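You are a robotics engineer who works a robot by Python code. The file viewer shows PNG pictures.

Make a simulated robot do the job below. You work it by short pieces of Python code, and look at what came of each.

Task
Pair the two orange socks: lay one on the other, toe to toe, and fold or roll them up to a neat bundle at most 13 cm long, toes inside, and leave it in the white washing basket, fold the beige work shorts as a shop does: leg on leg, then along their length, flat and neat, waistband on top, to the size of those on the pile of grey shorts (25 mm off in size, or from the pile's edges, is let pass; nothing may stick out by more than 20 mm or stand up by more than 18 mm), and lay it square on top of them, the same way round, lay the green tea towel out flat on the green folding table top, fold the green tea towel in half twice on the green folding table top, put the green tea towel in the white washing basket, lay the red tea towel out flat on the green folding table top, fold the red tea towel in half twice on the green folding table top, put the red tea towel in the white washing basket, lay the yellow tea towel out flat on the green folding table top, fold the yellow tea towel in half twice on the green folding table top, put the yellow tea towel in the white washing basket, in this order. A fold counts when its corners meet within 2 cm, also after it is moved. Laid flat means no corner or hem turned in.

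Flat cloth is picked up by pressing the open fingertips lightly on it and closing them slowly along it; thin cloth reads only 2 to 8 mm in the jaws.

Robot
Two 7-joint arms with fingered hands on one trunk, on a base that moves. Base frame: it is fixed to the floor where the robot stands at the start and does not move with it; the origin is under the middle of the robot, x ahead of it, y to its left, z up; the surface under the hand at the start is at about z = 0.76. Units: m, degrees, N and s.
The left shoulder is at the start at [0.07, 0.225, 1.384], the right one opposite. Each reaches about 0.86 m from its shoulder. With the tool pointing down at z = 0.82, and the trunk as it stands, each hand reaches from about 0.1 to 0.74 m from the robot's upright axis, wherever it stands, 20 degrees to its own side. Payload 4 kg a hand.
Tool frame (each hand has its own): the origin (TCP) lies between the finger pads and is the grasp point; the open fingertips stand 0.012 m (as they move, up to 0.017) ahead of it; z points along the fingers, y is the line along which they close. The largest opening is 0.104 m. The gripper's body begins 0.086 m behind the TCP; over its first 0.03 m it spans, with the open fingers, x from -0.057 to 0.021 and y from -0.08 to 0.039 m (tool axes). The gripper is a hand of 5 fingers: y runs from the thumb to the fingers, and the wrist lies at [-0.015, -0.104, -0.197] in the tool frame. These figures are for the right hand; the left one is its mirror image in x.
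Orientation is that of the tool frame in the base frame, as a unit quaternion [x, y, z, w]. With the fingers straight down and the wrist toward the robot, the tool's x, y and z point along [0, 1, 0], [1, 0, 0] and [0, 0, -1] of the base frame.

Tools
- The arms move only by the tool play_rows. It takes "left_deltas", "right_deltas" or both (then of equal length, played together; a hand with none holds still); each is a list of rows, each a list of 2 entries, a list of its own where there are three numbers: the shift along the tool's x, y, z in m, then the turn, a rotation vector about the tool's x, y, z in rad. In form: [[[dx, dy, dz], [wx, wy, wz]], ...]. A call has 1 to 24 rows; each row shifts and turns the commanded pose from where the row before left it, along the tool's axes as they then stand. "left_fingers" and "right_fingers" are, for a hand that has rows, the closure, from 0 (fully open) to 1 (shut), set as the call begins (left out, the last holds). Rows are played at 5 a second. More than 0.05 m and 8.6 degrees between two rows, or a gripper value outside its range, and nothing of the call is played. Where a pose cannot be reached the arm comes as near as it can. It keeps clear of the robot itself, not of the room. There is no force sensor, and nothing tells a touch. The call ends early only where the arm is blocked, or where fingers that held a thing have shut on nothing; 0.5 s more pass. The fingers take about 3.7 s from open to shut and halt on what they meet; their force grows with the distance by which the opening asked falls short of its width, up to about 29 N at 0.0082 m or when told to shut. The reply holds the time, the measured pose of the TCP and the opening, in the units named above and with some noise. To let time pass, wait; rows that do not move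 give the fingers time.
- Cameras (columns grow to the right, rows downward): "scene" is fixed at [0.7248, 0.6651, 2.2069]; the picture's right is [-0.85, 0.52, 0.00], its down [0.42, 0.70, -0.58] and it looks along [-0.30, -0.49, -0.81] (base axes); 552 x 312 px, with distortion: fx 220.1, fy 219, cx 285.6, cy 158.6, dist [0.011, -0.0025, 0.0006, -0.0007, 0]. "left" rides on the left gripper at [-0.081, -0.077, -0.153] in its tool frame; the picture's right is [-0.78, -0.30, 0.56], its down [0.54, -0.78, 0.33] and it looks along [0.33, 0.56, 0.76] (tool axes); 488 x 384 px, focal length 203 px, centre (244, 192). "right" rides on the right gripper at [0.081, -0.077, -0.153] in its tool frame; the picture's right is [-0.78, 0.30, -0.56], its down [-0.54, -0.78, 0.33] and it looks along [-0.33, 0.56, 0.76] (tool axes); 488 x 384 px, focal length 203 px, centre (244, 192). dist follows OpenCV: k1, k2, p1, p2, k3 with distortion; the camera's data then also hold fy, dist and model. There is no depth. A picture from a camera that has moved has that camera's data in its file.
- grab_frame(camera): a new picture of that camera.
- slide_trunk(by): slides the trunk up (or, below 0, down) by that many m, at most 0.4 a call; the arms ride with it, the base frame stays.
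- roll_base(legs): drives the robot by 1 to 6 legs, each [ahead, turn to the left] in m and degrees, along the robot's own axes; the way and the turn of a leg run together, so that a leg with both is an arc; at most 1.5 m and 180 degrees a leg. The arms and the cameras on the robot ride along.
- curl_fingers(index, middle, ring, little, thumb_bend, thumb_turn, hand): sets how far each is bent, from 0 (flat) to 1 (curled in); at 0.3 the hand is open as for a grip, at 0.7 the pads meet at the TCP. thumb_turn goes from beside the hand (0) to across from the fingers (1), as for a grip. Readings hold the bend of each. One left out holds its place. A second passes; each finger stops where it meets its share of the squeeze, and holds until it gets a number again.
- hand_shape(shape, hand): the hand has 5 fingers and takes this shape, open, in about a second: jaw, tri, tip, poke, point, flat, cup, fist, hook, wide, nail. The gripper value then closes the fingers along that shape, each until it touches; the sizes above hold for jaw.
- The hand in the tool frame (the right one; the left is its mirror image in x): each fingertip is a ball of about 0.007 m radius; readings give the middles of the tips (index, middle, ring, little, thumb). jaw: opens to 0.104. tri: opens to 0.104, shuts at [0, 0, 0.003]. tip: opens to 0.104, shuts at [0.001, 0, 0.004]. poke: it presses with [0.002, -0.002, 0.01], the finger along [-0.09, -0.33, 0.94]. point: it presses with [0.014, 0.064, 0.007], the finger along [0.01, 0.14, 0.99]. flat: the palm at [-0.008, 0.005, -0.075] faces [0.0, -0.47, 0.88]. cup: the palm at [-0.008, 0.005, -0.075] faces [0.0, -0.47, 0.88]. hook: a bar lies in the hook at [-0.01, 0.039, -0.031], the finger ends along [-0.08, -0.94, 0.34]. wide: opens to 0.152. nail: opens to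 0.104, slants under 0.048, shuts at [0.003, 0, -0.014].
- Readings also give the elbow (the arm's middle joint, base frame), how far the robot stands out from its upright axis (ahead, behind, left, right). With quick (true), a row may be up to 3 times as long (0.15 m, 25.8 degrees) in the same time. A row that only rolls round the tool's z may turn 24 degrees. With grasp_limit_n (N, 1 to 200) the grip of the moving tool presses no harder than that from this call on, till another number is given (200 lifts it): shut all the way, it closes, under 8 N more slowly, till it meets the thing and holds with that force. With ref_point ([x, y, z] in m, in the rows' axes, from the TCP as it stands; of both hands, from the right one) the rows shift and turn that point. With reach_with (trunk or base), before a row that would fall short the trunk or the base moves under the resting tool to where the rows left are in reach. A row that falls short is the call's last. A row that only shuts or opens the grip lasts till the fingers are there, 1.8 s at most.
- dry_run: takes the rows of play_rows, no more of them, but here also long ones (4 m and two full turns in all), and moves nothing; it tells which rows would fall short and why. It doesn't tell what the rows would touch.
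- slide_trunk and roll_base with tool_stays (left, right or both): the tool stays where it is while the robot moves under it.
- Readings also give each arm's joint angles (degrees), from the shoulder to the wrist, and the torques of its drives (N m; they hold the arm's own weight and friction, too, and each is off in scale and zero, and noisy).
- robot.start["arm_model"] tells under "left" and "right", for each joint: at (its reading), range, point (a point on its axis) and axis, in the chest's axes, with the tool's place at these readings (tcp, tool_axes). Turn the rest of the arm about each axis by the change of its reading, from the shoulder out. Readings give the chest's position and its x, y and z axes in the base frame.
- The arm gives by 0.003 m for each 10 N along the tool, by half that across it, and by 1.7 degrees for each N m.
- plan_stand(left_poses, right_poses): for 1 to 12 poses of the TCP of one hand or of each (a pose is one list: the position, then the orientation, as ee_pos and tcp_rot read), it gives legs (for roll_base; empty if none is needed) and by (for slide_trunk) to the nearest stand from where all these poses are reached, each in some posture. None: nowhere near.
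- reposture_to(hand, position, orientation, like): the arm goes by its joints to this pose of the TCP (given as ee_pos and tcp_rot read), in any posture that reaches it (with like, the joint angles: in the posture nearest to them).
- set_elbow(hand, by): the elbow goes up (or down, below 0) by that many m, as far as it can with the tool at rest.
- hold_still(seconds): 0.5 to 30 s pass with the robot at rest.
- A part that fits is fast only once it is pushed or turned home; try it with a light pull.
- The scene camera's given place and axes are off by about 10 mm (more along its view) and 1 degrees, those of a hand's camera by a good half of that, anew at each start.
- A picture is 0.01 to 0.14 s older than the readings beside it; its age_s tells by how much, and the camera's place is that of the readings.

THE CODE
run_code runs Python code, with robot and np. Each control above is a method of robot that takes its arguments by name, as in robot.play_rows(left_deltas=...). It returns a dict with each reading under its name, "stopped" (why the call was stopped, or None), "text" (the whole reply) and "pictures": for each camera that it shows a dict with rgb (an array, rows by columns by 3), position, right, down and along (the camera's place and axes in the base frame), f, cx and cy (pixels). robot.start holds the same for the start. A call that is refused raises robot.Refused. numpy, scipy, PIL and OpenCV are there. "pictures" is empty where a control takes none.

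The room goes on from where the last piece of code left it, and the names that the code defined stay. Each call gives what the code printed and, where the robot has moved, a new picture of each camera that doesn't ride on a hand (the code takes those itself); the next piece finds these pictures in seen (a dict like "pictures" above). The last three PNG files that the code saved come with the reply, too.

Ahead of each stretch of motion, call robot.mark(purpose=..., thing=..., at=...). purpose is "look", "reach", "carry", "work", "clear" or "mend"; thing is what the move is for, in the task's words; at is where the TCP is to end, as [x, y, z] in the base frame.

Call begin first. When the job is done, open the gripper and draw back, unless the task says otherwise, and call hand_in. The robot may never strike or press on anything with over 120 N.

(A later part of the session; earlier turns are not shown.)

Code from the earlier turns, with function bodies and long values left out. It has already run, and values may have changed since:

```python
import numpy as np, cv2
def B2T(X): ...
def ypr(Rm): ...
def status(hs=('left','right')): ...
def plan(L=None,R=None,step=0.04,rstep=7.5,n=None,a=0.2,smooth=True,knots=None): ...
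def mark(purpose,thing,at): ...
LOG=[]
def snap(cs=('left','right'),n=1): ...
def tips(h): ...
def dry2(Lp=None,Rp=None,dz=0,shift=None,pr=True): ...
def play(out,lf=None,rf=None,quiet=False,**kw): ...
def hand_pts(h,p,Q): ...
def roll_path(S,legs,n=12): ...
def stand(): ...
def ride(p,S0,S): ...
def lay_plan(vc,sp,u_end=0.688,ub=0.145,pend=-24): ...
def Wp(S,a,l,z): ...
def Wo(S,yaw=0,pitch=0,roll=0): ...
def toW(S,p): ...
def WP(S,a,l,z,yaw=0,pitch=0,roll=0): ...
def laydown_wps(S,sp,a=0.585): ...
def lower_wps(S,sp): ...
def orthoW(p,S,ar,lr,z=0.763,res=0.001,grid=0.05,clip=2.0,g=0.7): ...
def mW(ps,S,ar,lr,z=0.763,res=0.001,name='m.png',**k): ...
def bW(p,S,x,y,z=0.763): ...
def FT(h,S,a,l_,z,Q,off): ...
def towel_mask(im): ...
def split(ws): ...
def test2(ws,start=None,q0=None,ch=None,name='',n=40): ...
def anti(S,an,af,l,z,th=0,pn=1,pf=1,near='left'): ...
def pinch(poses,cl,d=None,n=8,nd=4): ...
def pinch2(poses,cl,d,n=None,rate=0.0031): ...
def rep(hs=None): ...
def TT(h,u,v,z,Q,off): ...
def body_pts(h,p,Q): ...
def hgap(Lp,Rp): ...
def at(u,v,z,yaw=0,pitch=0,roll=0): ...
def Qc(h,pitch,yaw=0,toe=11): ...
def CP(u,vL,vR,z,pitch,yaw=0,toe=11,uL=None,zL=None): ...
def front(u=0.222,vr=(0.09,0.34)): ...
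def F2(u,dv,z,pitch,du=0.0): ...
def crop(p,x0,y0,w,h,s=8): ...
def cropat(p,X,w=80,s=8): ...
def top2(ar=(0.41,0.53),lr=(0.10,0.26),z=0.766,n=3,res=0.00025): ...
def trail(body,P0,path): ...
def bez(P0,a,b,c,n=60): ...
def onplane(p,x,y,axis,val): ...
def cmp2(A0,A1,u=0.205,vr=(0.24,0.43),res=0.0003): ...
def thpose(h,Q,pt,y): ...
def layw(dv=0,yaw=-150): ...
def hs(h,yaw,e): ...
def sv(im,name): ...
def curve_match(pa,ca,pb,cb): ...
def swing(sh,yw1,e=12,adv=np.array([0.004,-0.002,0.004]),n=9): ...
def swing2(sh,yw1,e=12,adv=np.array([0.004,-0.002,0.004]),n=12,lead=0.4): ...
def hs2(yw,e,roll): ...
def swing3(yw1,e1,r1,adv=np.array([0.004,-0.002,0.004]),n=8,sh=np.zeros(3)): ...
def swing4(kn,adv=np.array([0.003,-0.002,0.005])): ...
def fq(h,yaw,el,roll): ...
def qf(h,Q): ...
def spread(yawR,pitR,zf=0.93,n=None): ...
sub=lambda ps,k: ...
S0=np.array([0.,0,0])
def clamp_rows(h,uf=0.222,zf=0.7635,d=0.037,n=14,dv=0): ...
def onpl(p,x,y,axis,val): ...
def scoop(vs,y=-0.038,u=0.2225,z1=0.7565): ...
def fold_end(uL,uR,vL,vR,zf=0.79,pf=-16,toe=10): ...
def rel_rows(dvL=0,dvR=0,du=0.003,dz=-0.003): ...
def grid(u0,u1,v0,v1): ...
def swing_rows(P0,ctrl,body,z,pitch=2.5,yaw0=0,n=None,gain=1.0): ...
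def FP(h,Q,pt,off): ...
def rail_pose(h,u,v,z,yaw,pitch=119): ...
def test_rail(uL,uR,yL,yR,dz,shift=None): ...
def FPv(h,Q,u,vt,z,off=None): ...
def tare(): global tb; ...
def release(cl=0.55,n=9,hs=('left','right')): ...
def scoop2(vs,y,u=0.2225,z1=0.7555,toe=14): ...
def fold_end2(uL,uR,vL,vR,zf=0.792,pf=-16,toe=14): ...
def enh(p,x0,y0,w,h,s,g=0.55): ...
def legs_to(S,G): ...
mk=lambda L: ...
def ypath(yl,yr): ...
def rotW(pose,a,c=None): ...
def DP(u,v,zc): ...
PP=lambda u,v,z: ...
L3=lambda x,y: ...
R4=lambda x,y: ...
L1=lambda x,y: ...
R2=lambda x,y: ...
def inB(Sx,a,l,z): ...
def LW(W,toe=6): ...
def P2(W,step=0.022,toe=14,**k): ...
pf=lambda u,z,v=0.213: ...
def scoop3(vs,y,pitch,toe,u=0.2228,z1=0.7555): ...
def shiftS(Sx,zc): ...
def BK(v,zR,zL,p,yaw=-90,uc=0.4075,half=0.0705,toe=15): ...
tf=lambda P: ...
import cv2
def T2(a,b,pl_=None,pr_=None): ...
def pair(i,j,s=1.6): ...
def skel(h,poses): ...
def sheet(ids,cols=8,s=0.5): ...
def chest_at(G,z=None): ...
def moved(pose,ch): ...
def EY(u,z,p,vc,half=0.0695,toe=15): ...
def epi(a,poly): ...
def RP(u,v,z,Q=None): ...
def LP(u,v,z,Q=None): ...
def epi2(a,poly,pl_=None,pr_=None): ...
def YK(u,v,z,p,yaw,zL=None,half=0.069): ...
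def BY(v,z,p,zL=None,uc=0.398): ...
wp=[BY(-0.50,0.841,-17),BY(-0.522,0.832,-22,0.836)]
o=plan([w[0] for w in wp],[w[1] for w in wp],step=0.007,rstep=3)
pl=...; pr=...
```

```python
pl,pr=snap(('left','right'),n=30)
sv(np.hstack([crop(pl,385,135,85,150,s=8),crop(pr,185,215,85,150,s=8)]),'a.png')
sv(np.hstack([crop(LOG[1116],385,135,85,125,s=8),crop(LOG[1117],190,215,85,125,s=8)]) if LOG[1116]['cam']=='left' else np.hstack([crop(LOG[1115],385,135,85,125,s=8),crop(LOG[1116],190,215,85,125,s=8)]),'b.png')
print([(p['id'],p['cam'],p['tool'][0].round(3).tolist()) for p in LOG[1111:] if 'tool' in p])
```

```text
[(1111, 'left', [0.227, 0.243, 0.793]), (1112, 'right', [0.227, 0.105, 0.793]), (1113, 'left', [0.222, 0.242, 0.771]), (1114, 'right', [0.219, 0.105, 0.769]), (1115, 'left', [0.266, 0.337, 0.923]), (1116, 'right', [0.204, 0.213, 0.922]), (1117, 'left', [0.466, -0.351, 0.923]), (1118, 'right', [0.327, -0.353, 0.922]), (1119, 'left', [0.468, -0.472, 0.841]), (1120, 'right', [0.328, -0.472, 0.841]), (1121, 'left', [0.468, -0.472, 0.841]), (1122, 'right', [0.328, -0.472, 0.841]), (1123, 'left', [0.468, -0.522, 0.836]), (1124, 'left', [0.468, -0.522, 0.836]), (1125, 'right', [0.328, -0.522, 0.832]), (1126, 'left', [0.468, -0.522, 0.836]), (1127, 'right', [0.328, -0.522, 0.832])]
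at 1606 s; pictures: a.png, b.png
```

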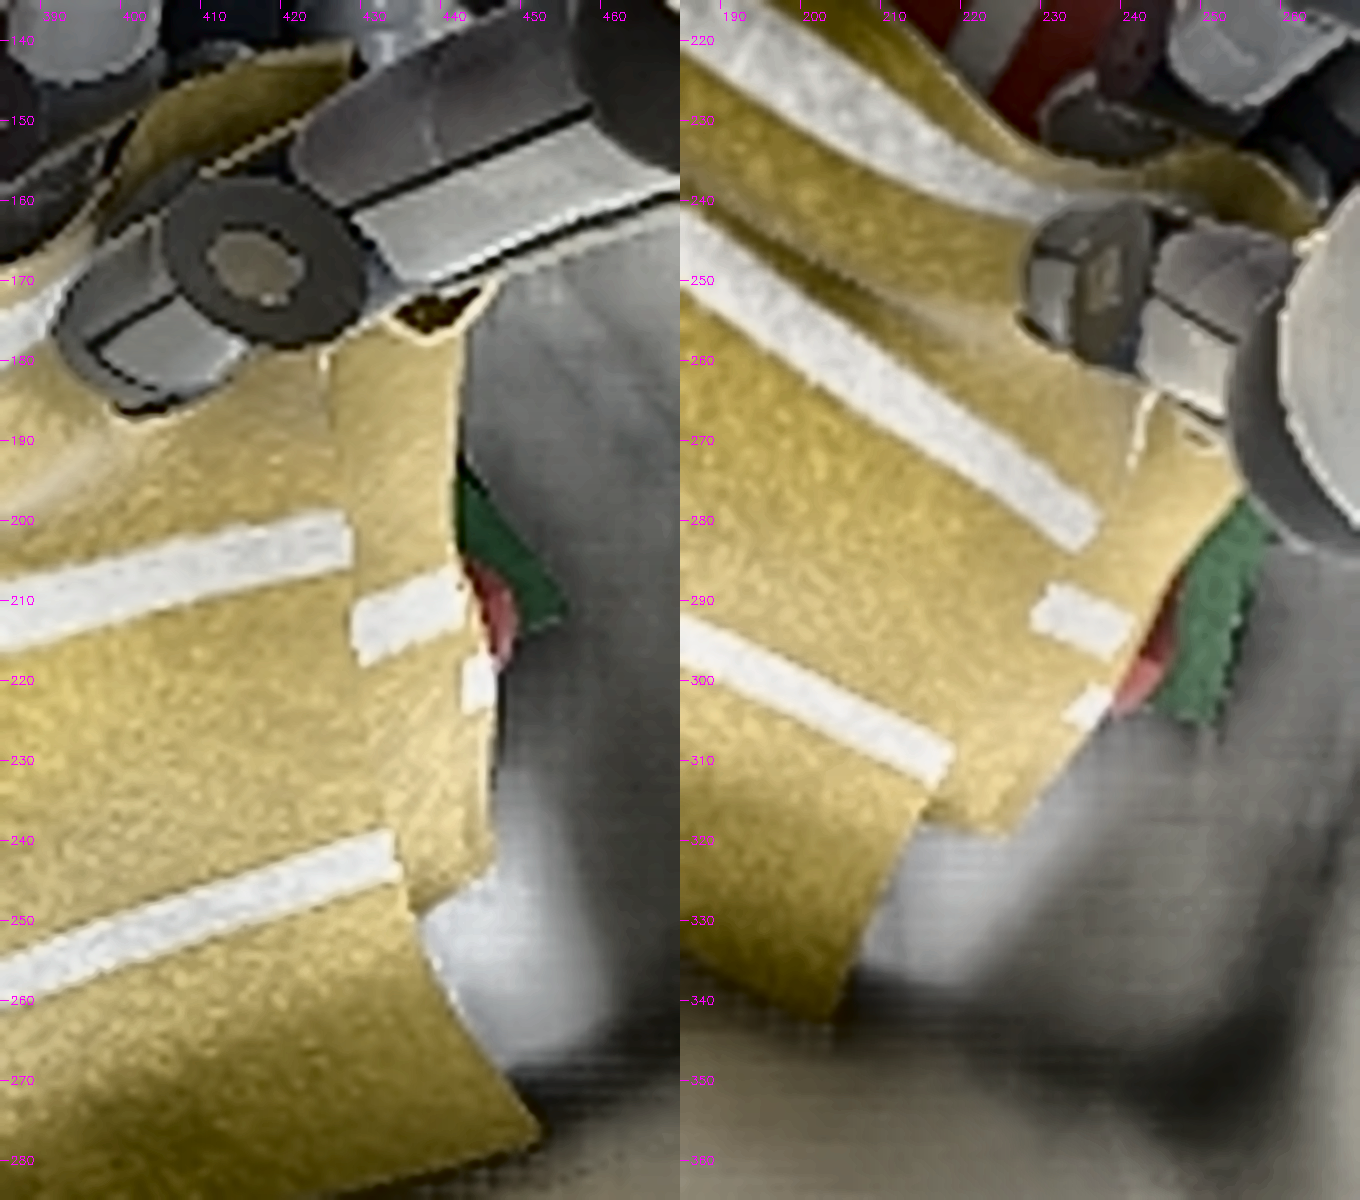

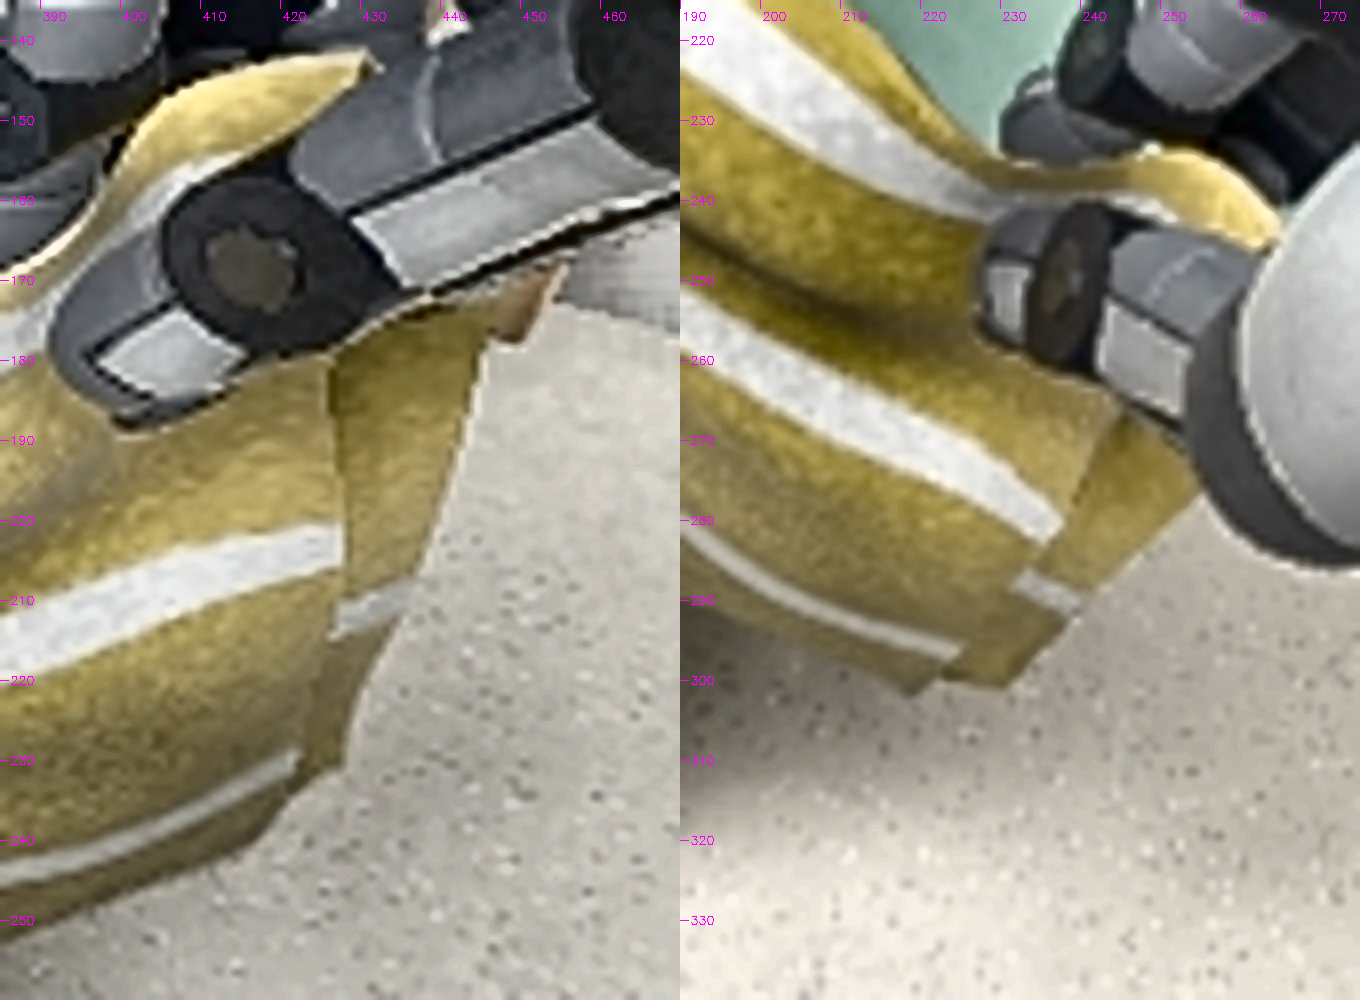

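```python
for name,a,b in [('A stripe',(442,209),(240,295)),('B stripe',(446,221),(237,304)),('L4 s1',(434,242),(218,311)),('L4 s2',(428.5,202.5),(236,282)),('B tip',(446.5,243),(225.5,319.5)),('L4 tip',(452.5,277),(204,342))]: print(name,T2(a,b))
wp=[BY(-0.532,0.831,-24,0.839,uc=0.410),BY(-0.543,0.824,-26,0.838,uc=0.418)]
o=plan([w[0] for w in wp],[w[1] for w in wp],step=0.006,rstep=3)
print(len(o['left']))
if dry2(o['left'],o['right']):
    mark('carry','yellow tea towel',wp[-1][1][0])
    play(o)
    snap(('left',),n=3)
    pl,pr=snap(('left','right'),n=16)
    sv(pair(pr['id'],pl['id'],2),'a.png')
    mW([pl,pr],S0,(0.25,0.55),(-0.62,-0.39),z=0.778,res=0.0003)
```

```text
A stripe (array([ 0.2967, -0.4674,  0.7871]), array([0.0017, 0.0017]))
B stripe (array([ 0.2913, -0.4535,  0.7724]), array([0.0011, 0.0011]))
L4 s1 (array([ 0.3064, -0.4372,  0.7639]), array([0.0015, 0.0015]))
L4 s2 (array([ 0.3091, -0.4793,  0.7973]), array([0.0013, 0.0013]))
B tip (array([ 0.291 , -0.4281,  0.7524]), array([0.0017, 0.0017]))
L4 tip (array([ 0.305 , -0.3985,  0.7548]), array([0.0012, 0.0012]))
7
   every row is in reach
left T [ 0.4881 -0.5431  0.8378] ypr [-89.6 -25.8 -14.7] err mm [-0.2 -0.1 -0.2] gap 0.0 elbow [ 0.447 -0.242  1.104] q [62.8, 1.3, -28.8, 23.5, 41.5, -76.3, -13.2]
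right T [ 0.3484 -0.5434  0.8237] ypr [-89.9 -26.2  15.1] err mm [ 0.7 -0.4 -0.3] gap 0.0 elbow [ 0.007 -0.393  0.997] q [40.2, 4.0, -40.1, 70.9, 22.4, -84.8, 72.6]
 t 1607.6 base [0.0675, -0.0416, -76.0] chest [ 0.0739 -0.022   1.2393] stopped None
at 1608 s; pictures: scene, a.png, m.png
```

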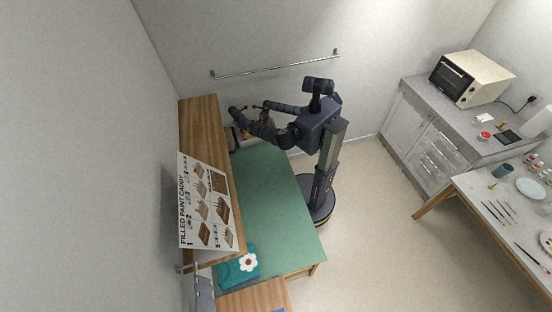

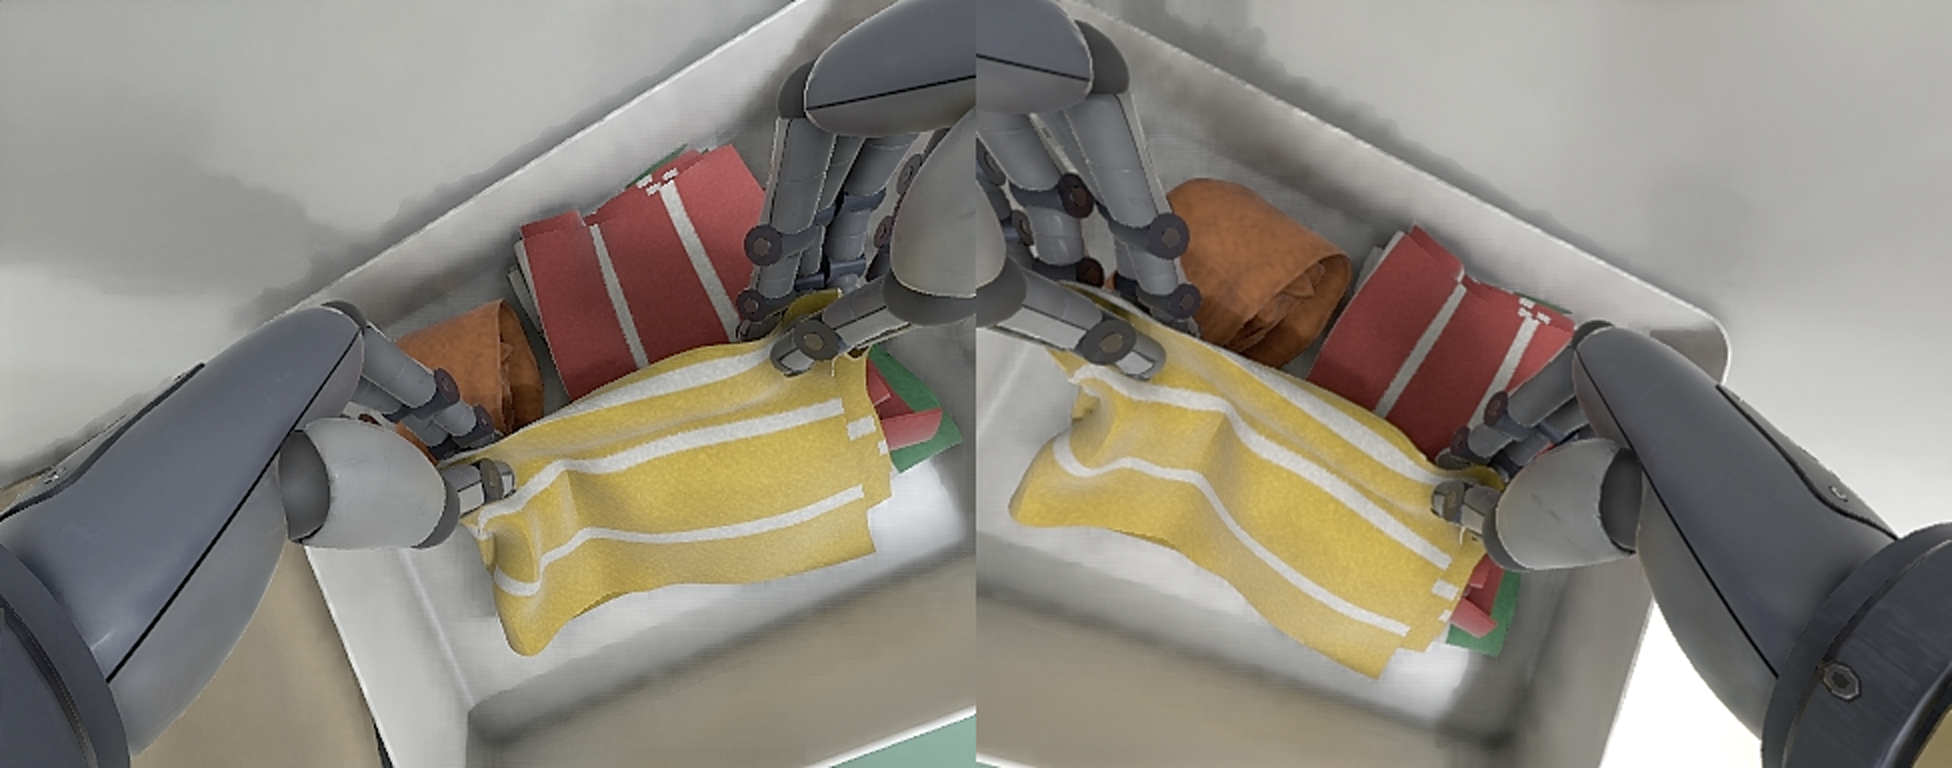

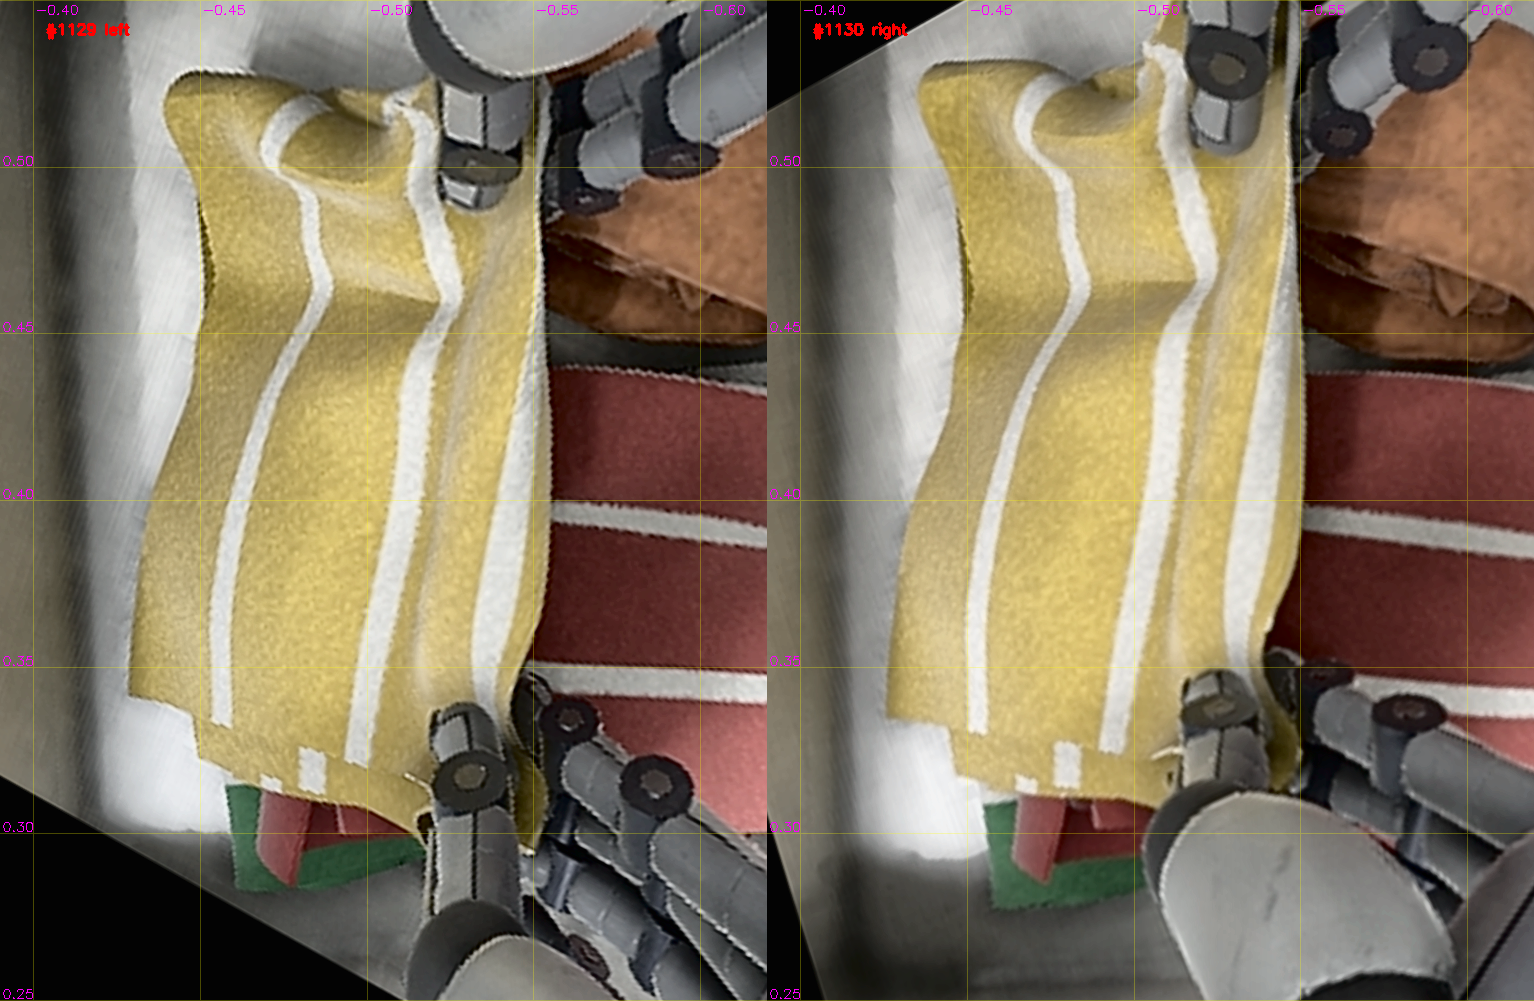

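```python
import inspect
pl,pr=snap(('left','right'),n=3); ps_=snap(('scene',),n=3)[0]
status()
print(pl['id'],pr['id'],ps_['id'])
sv(pair(pr['id'],pl['id'],1.8),'a.png')
mW([pl,pr],S0,(0.24,0.60),(-0.68,-0.38),0.785,0.0005,'m.png')
sv(cv2.resize(ps_['rgb'],None,fx=3,fy=3,interpolation=cv2.INTER_CUBIC),'s.png')
print(tips('left').round(3)); print(tips('right').round(3))
print(B2T(pl['position']),B2T(pr['position']))
```

```text
left T [ 0.4881 -0.5431  0.8378] ypr [-89.6 -25.8 -14.7] err mm [-0.2 -0.1 -0.2] gap 0.0 elbow [ 0.447 -0.242  1.104] q [62.8, 1.3, -28.8, 23.5, 41.5, -76.3, -13.2]
right T [ 0.3484 -0.5434  0.8237] ypr [-89.9 -26.2  15.1] err mm [ 0.7 -0.4 -0.3] gap 0.0 elbow [ 0.007 -0.393  0.997] q [40.2, 4.0, -40.1, 70.9, 22.4, -84.8, 72.6]
 t 1607.6 base [0.0675, -0.0416, -76.0] chest [ 0.0739 -0.022   1.2393] stopped None
1131 1132 1133
[[ 0.48  -0.548  0.83 ]
 [ 0.496 -0.545  0.827]
 [ 0.514 -0.537  0.836]
 [ 0.532 -0.545  0.837]
 [ 0.483 -0.536  0.838]]
[[ 0.356 -0.545  0.82 ]
 [ 0.337 -0.541  0.816]
 [ 0.322 -0.541  0.817]
 [ 0.304 -0.546  0.824]
 [ 0.352 -0.532  0.826]]
[ 0.4469 -0.5493  1.0105] [ 0.3886 -0.5539  1.0075]
at 1608 s; pictures: a.png, m.png, s.png
```

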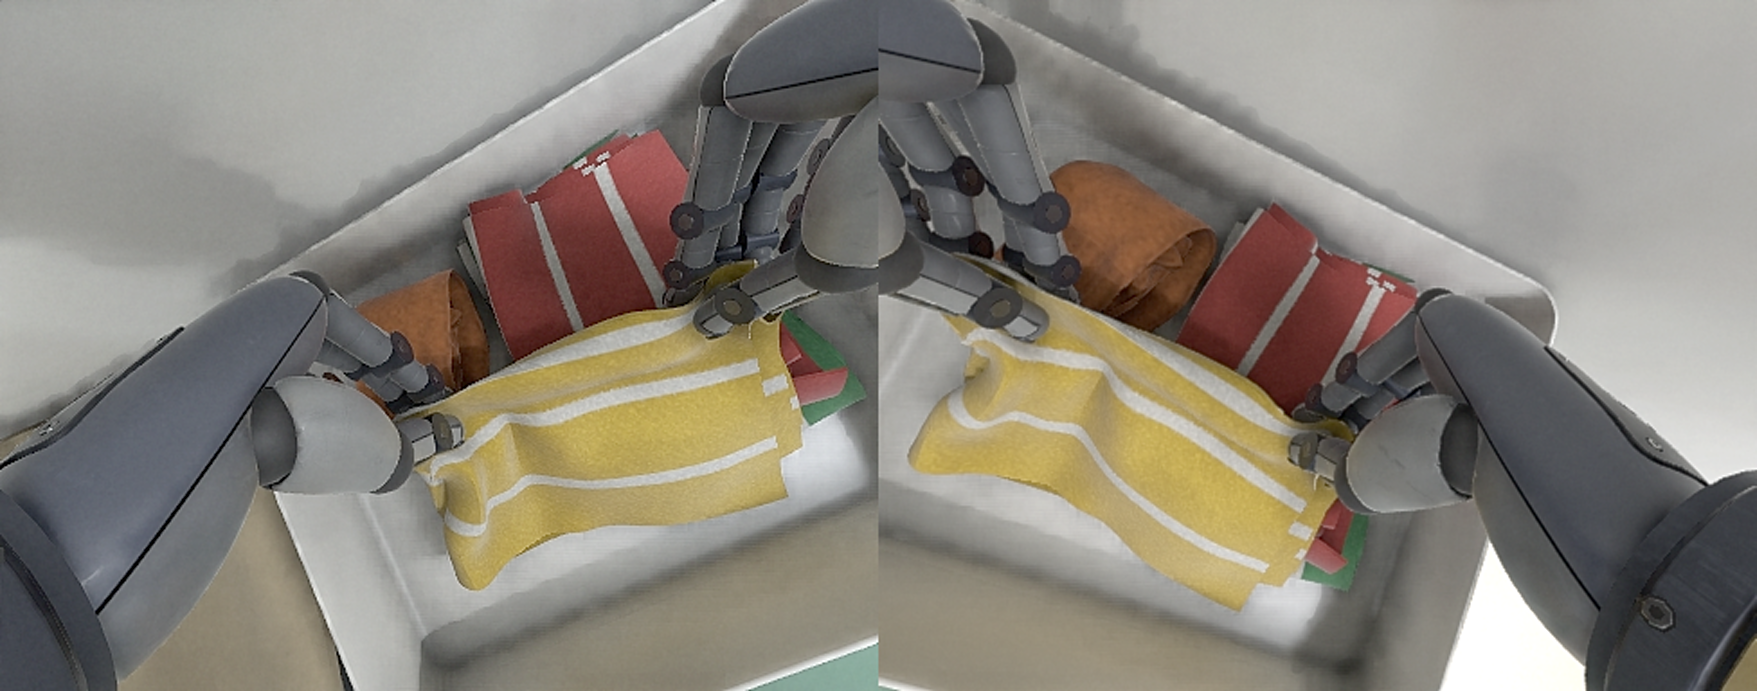

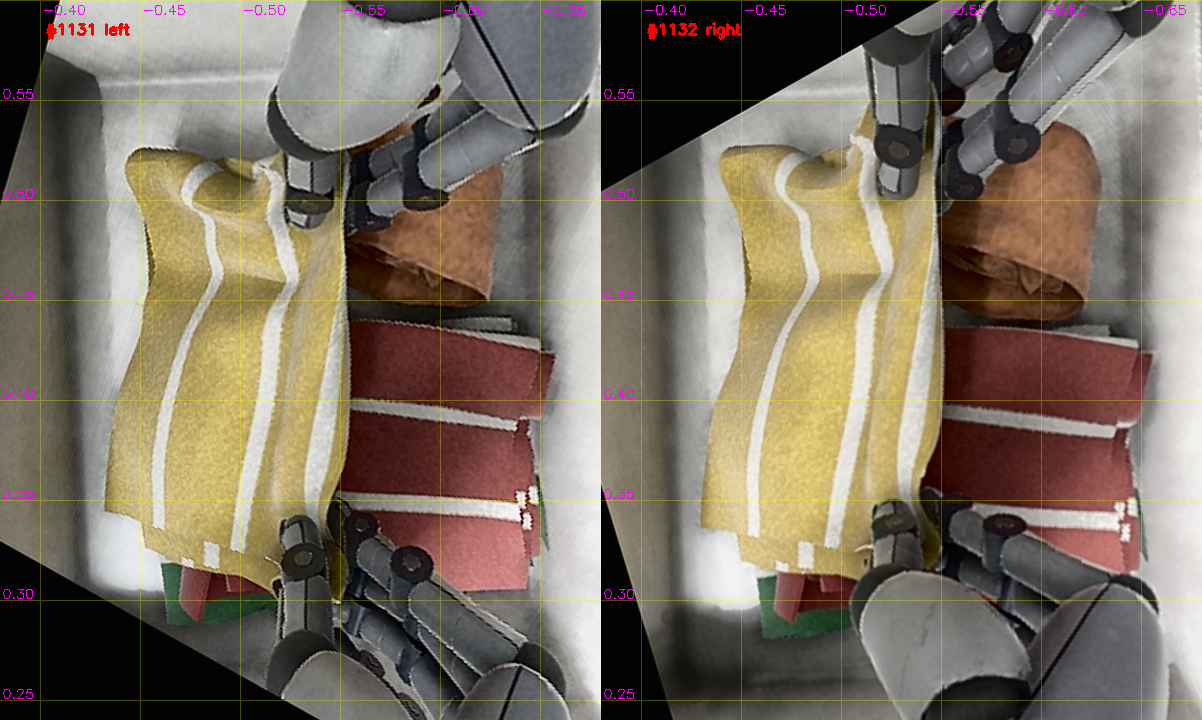

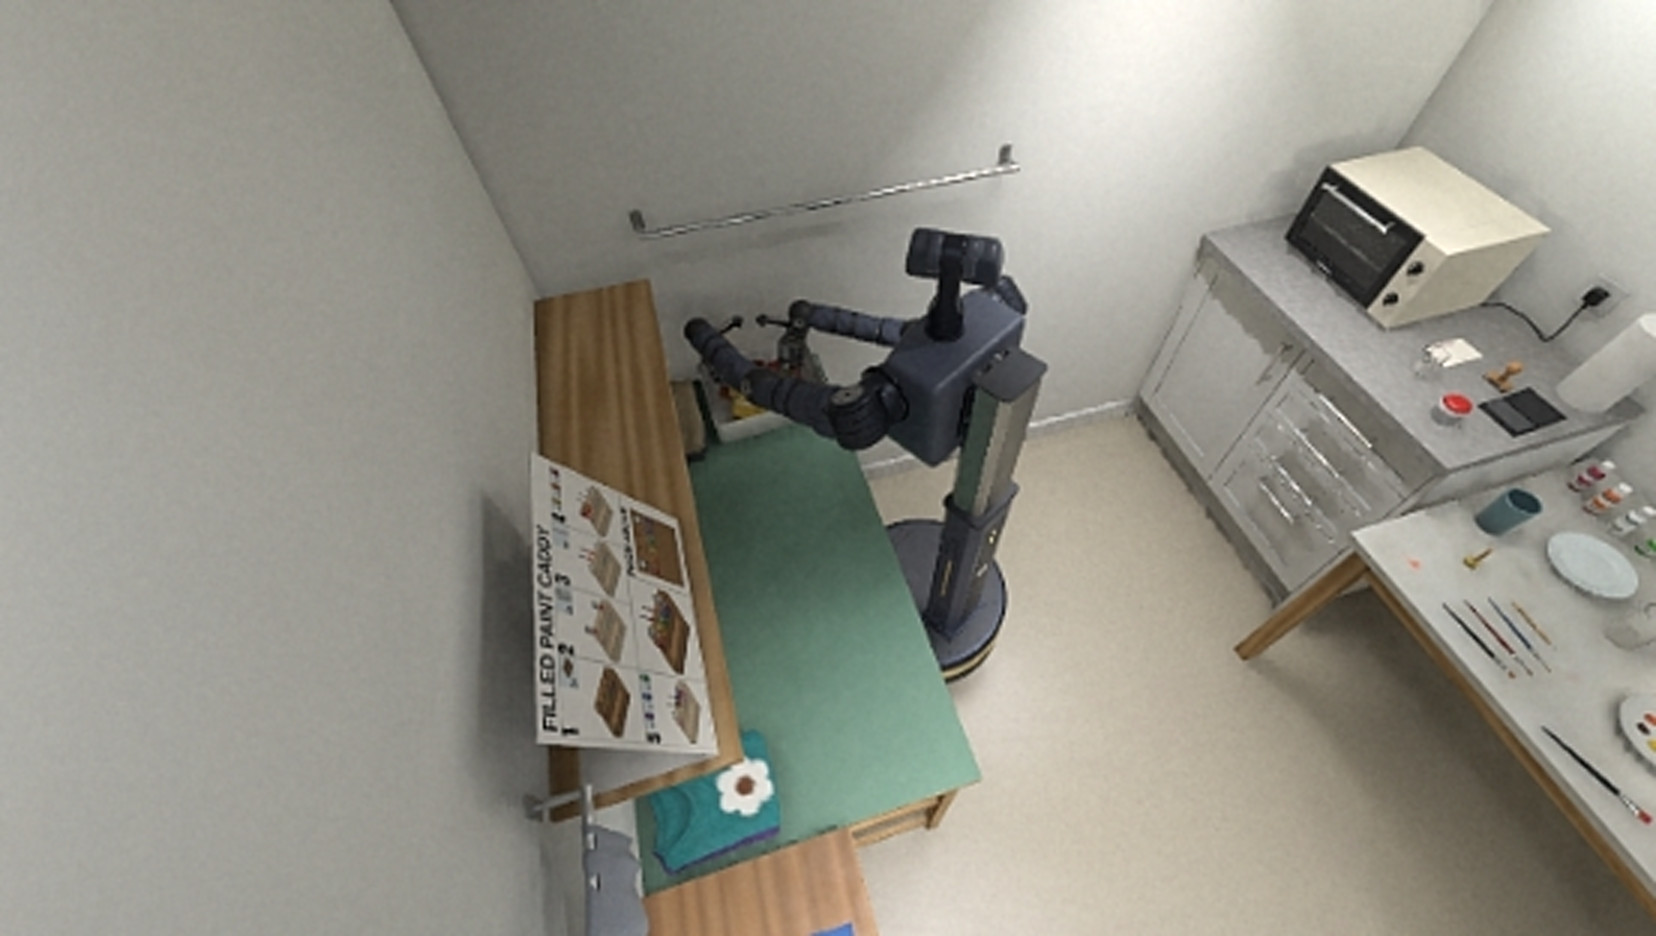

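```python
pl,pr=snap(('left','right'),n=6)
sv(crop(pl,390,160,90,130,8),'a.png')
sv(crop(pr,190,235,90,115,9),'b.png')
mW([pl,pr],S0,(0.27,0.37),(-0.55,-0.41),0.78,0.00018,'m.png')
```

```text
at 1608 s; pictures: a.png, b.png, m.png
```

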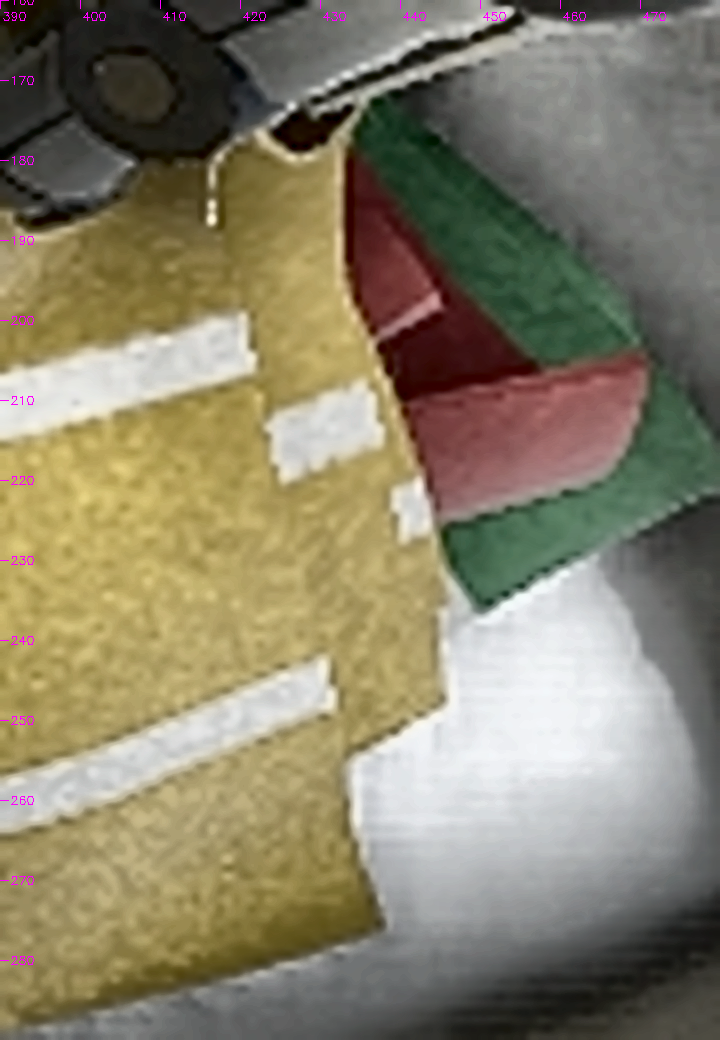

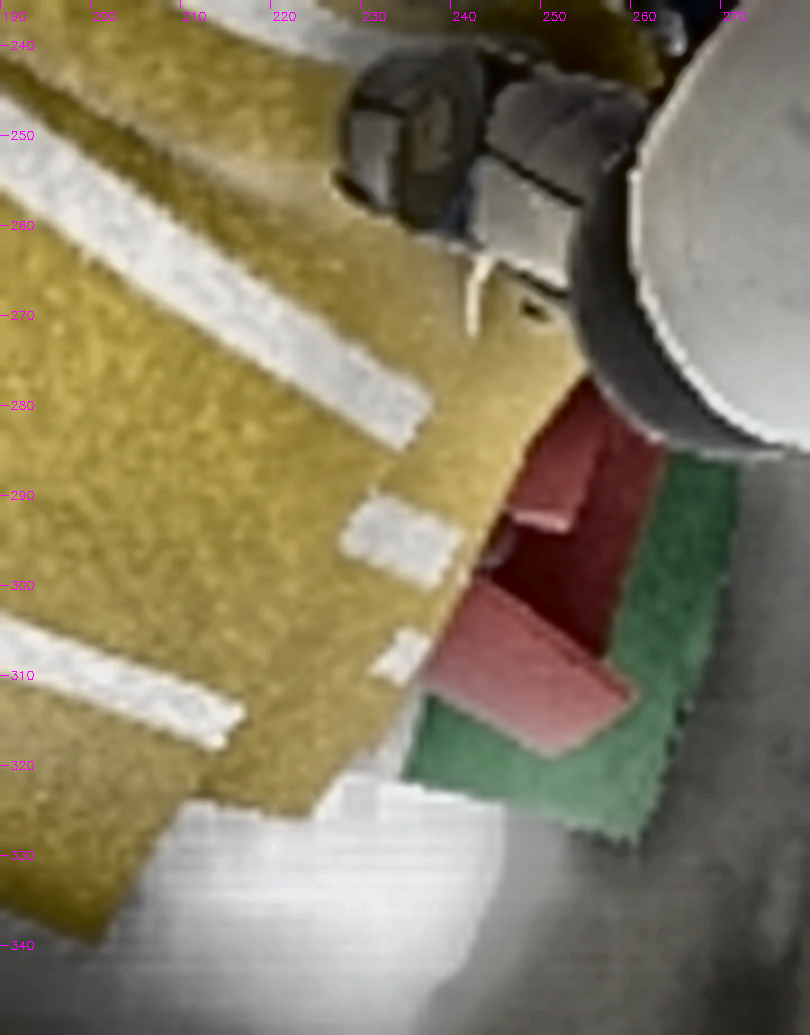

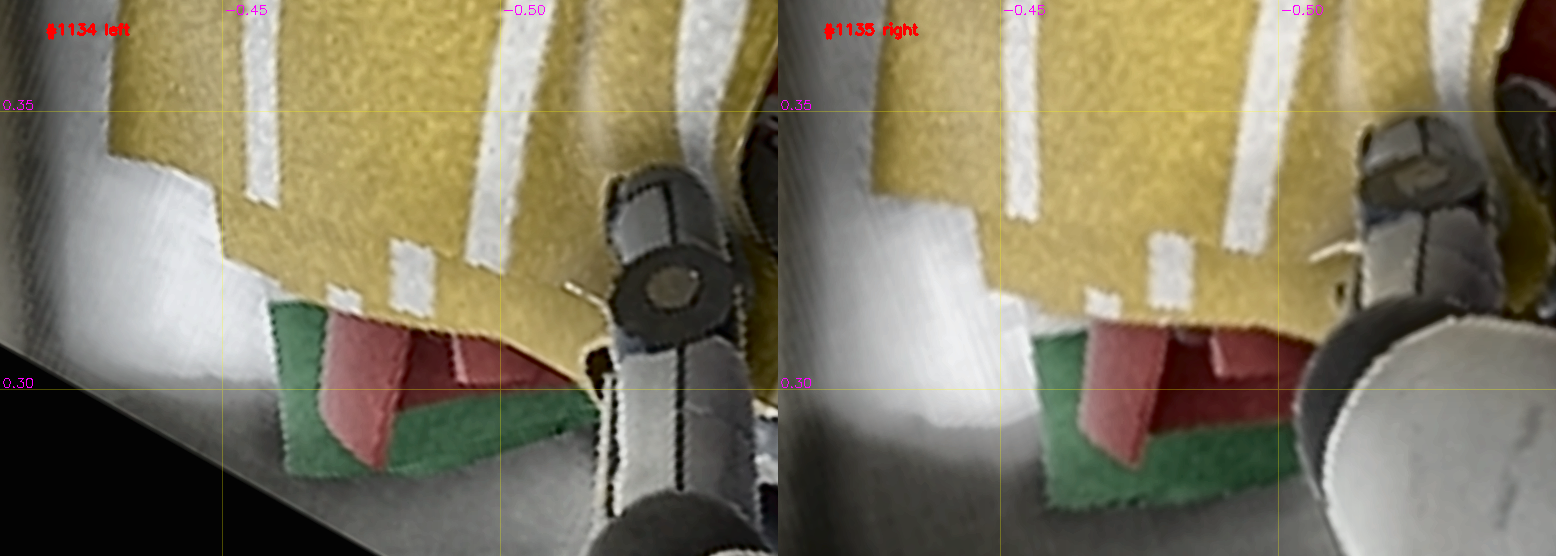

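```python
for p in LOG[1085:]:
    if p['cam']!='scene': print(p['id'],p['cam'],np.round(p['tool'][0],3),ypr(p['tool'][1]).round(0))
    else: print(p['id'],'scene')
```

```text
1085 right [ 0.305 -0.49   0.875] [-90.  -3.  12.]
1086 left [0.351 0.302 0.905] [-19.   3. -14.]
1087 right [0.315 0.135 0.874] [-27.  -3.  12.]
1088 right [ 0.439 -0.02   0.809] [ 76.  39. -43.]
1089 right [ 0.439 -0.02   0.809] [ 76.  39. -43.]
1090 left [0.351 0.302 0.905] [-19.   3. -14.]
1091 right [0.309 0.096 0.794] [ -5. -16.   1.]
1092 left [0.351 0.302 0.905] [-19.   3. -14.]
1093 right [0.3   0.095 0.782] [ -5. -16.   1.]
1094 left [0.333 0.246 0.788] [ -0. -16.  -9.]
1095 right [0.275 0.084 0.82 ] [ -3. -14.  15.]
1096 left [0.31  0.248 0.787] [ -0. -16.  -9.]
1097 right [0.275 0.084 0.82 ] [ -3. -14.  15.]
1098 left [0.325 0.262 0.86 ] [ -6.  -6. -15.]
1099 right [0.31  0.1   0.793] [ -6. -16.   0.]
1100 left [0.325 0.262 0.86 ] [ -6.  -6. -15.]
1101 right [0.299 0.099 0.781] [ -6. -16.  -2.]
1102 left [0.325 0.262 0.86 ] [ -6.  -6. -15.]
1103 right [0.308 0.102 0.788] [ -6. -16.  -2.]
1104 right [0.277 0.095 0.784] [ -6. -16.  -2.]
1105 left [0.275 0.245 0.856] [  0.   8. -15.]
1106 right [0.259 0.07  0.852] [ 0.  8. 14.]
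1107 left [0.274 0.275 0.86 ] [  0.  10. -18.]
1108 right [0.283 0.096 0.783] [ -6. -16.  -2.]
1109 left [0.26  0.25  0.856] [ -0.  14. -15.]
1110 right [0.255 0.07  0.852] [-0. 12. 14.]
1111 left [0.227 0.243 0.793] [ -1.  77. -14.]
1112 right [0.227 0.105 0.793] [ 1. 76. 14.]
1113 left [0.222 0.242 0.771] [ -1.  77. -14.]
1114 right [0.219 0.105 0.769] [ 1. 77. 14.]
1115 left [0.266 0.337 0.923] [-27.  10. -15.]
1116 right [0.204 0.213 0.922] [-27.  10.  15.]
1117 left [ 0.466 -0.351  0.923] [-90.  10. -15.]
1118 right [ 0.327 -0.353  0.922] [-89.  10.  15.]
1119 left [ 0.468 -0.472  0.841] [-90. -11. -15.]
1120 right [ 0.328 -0.472  0.841] [-90. -11.  15.]
1121 left [ 0.468 -0.472  0.841] [-90. -11. -15.]
1122 right [ 0.328 -0.472  0.841] [-90. -11.  15.]
1123 left [ 0.468 -0.522  0.836] [-90. -22. -15.]
1124 left [ 0.468 -0.522  0.836] [-90. -22. -15.]
1125 right [ 0.328 -0.522  0.832] [-90. -22.  15.]
1126 left [ 0.468 -0.522  0.836] [-90. -22. -15.]
1127 right [ 0.328 -0.522  0.832] [-90. -22.  15.]
1128 left [ 0.488 -0.543  0.838] [-90. -26. -15.]
1129 left [ 0.488 -0.543  0.838] [-90. -26. -15.]
1130 right [ 0.348 -0.543  0.824] [-90. -26.  15.]
1131 left [ 0.488 -0.543  0.838] [-90. -26. -15.]
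1132 right [ 0.348 -0.543  0.824] [-90. -26.  15.]
1133 scene
1134 left [ 0.488 -0.543  0.838] [-90. -26. -15.]
1135 right [ 0.348 -0.543  0.824] [-90. -26.  15.]
at 1608 s; pictures: none, as the robot has not moved
```

```python
sv(np.vstack([pair(1110,1109,1.7),pair(1114,1113,1.7)]),'a.png')
sv(np.vstack([pair(1116,1115,1.7),pair(1118,1117,1.7)]),'b.png')
sv(np.vstack([pair(1122,1121,1.7),pair(1127,1126,1.7)]),'c.png')
```

```text
at 1608 s; pictures: a.png, b.png, c.png
```

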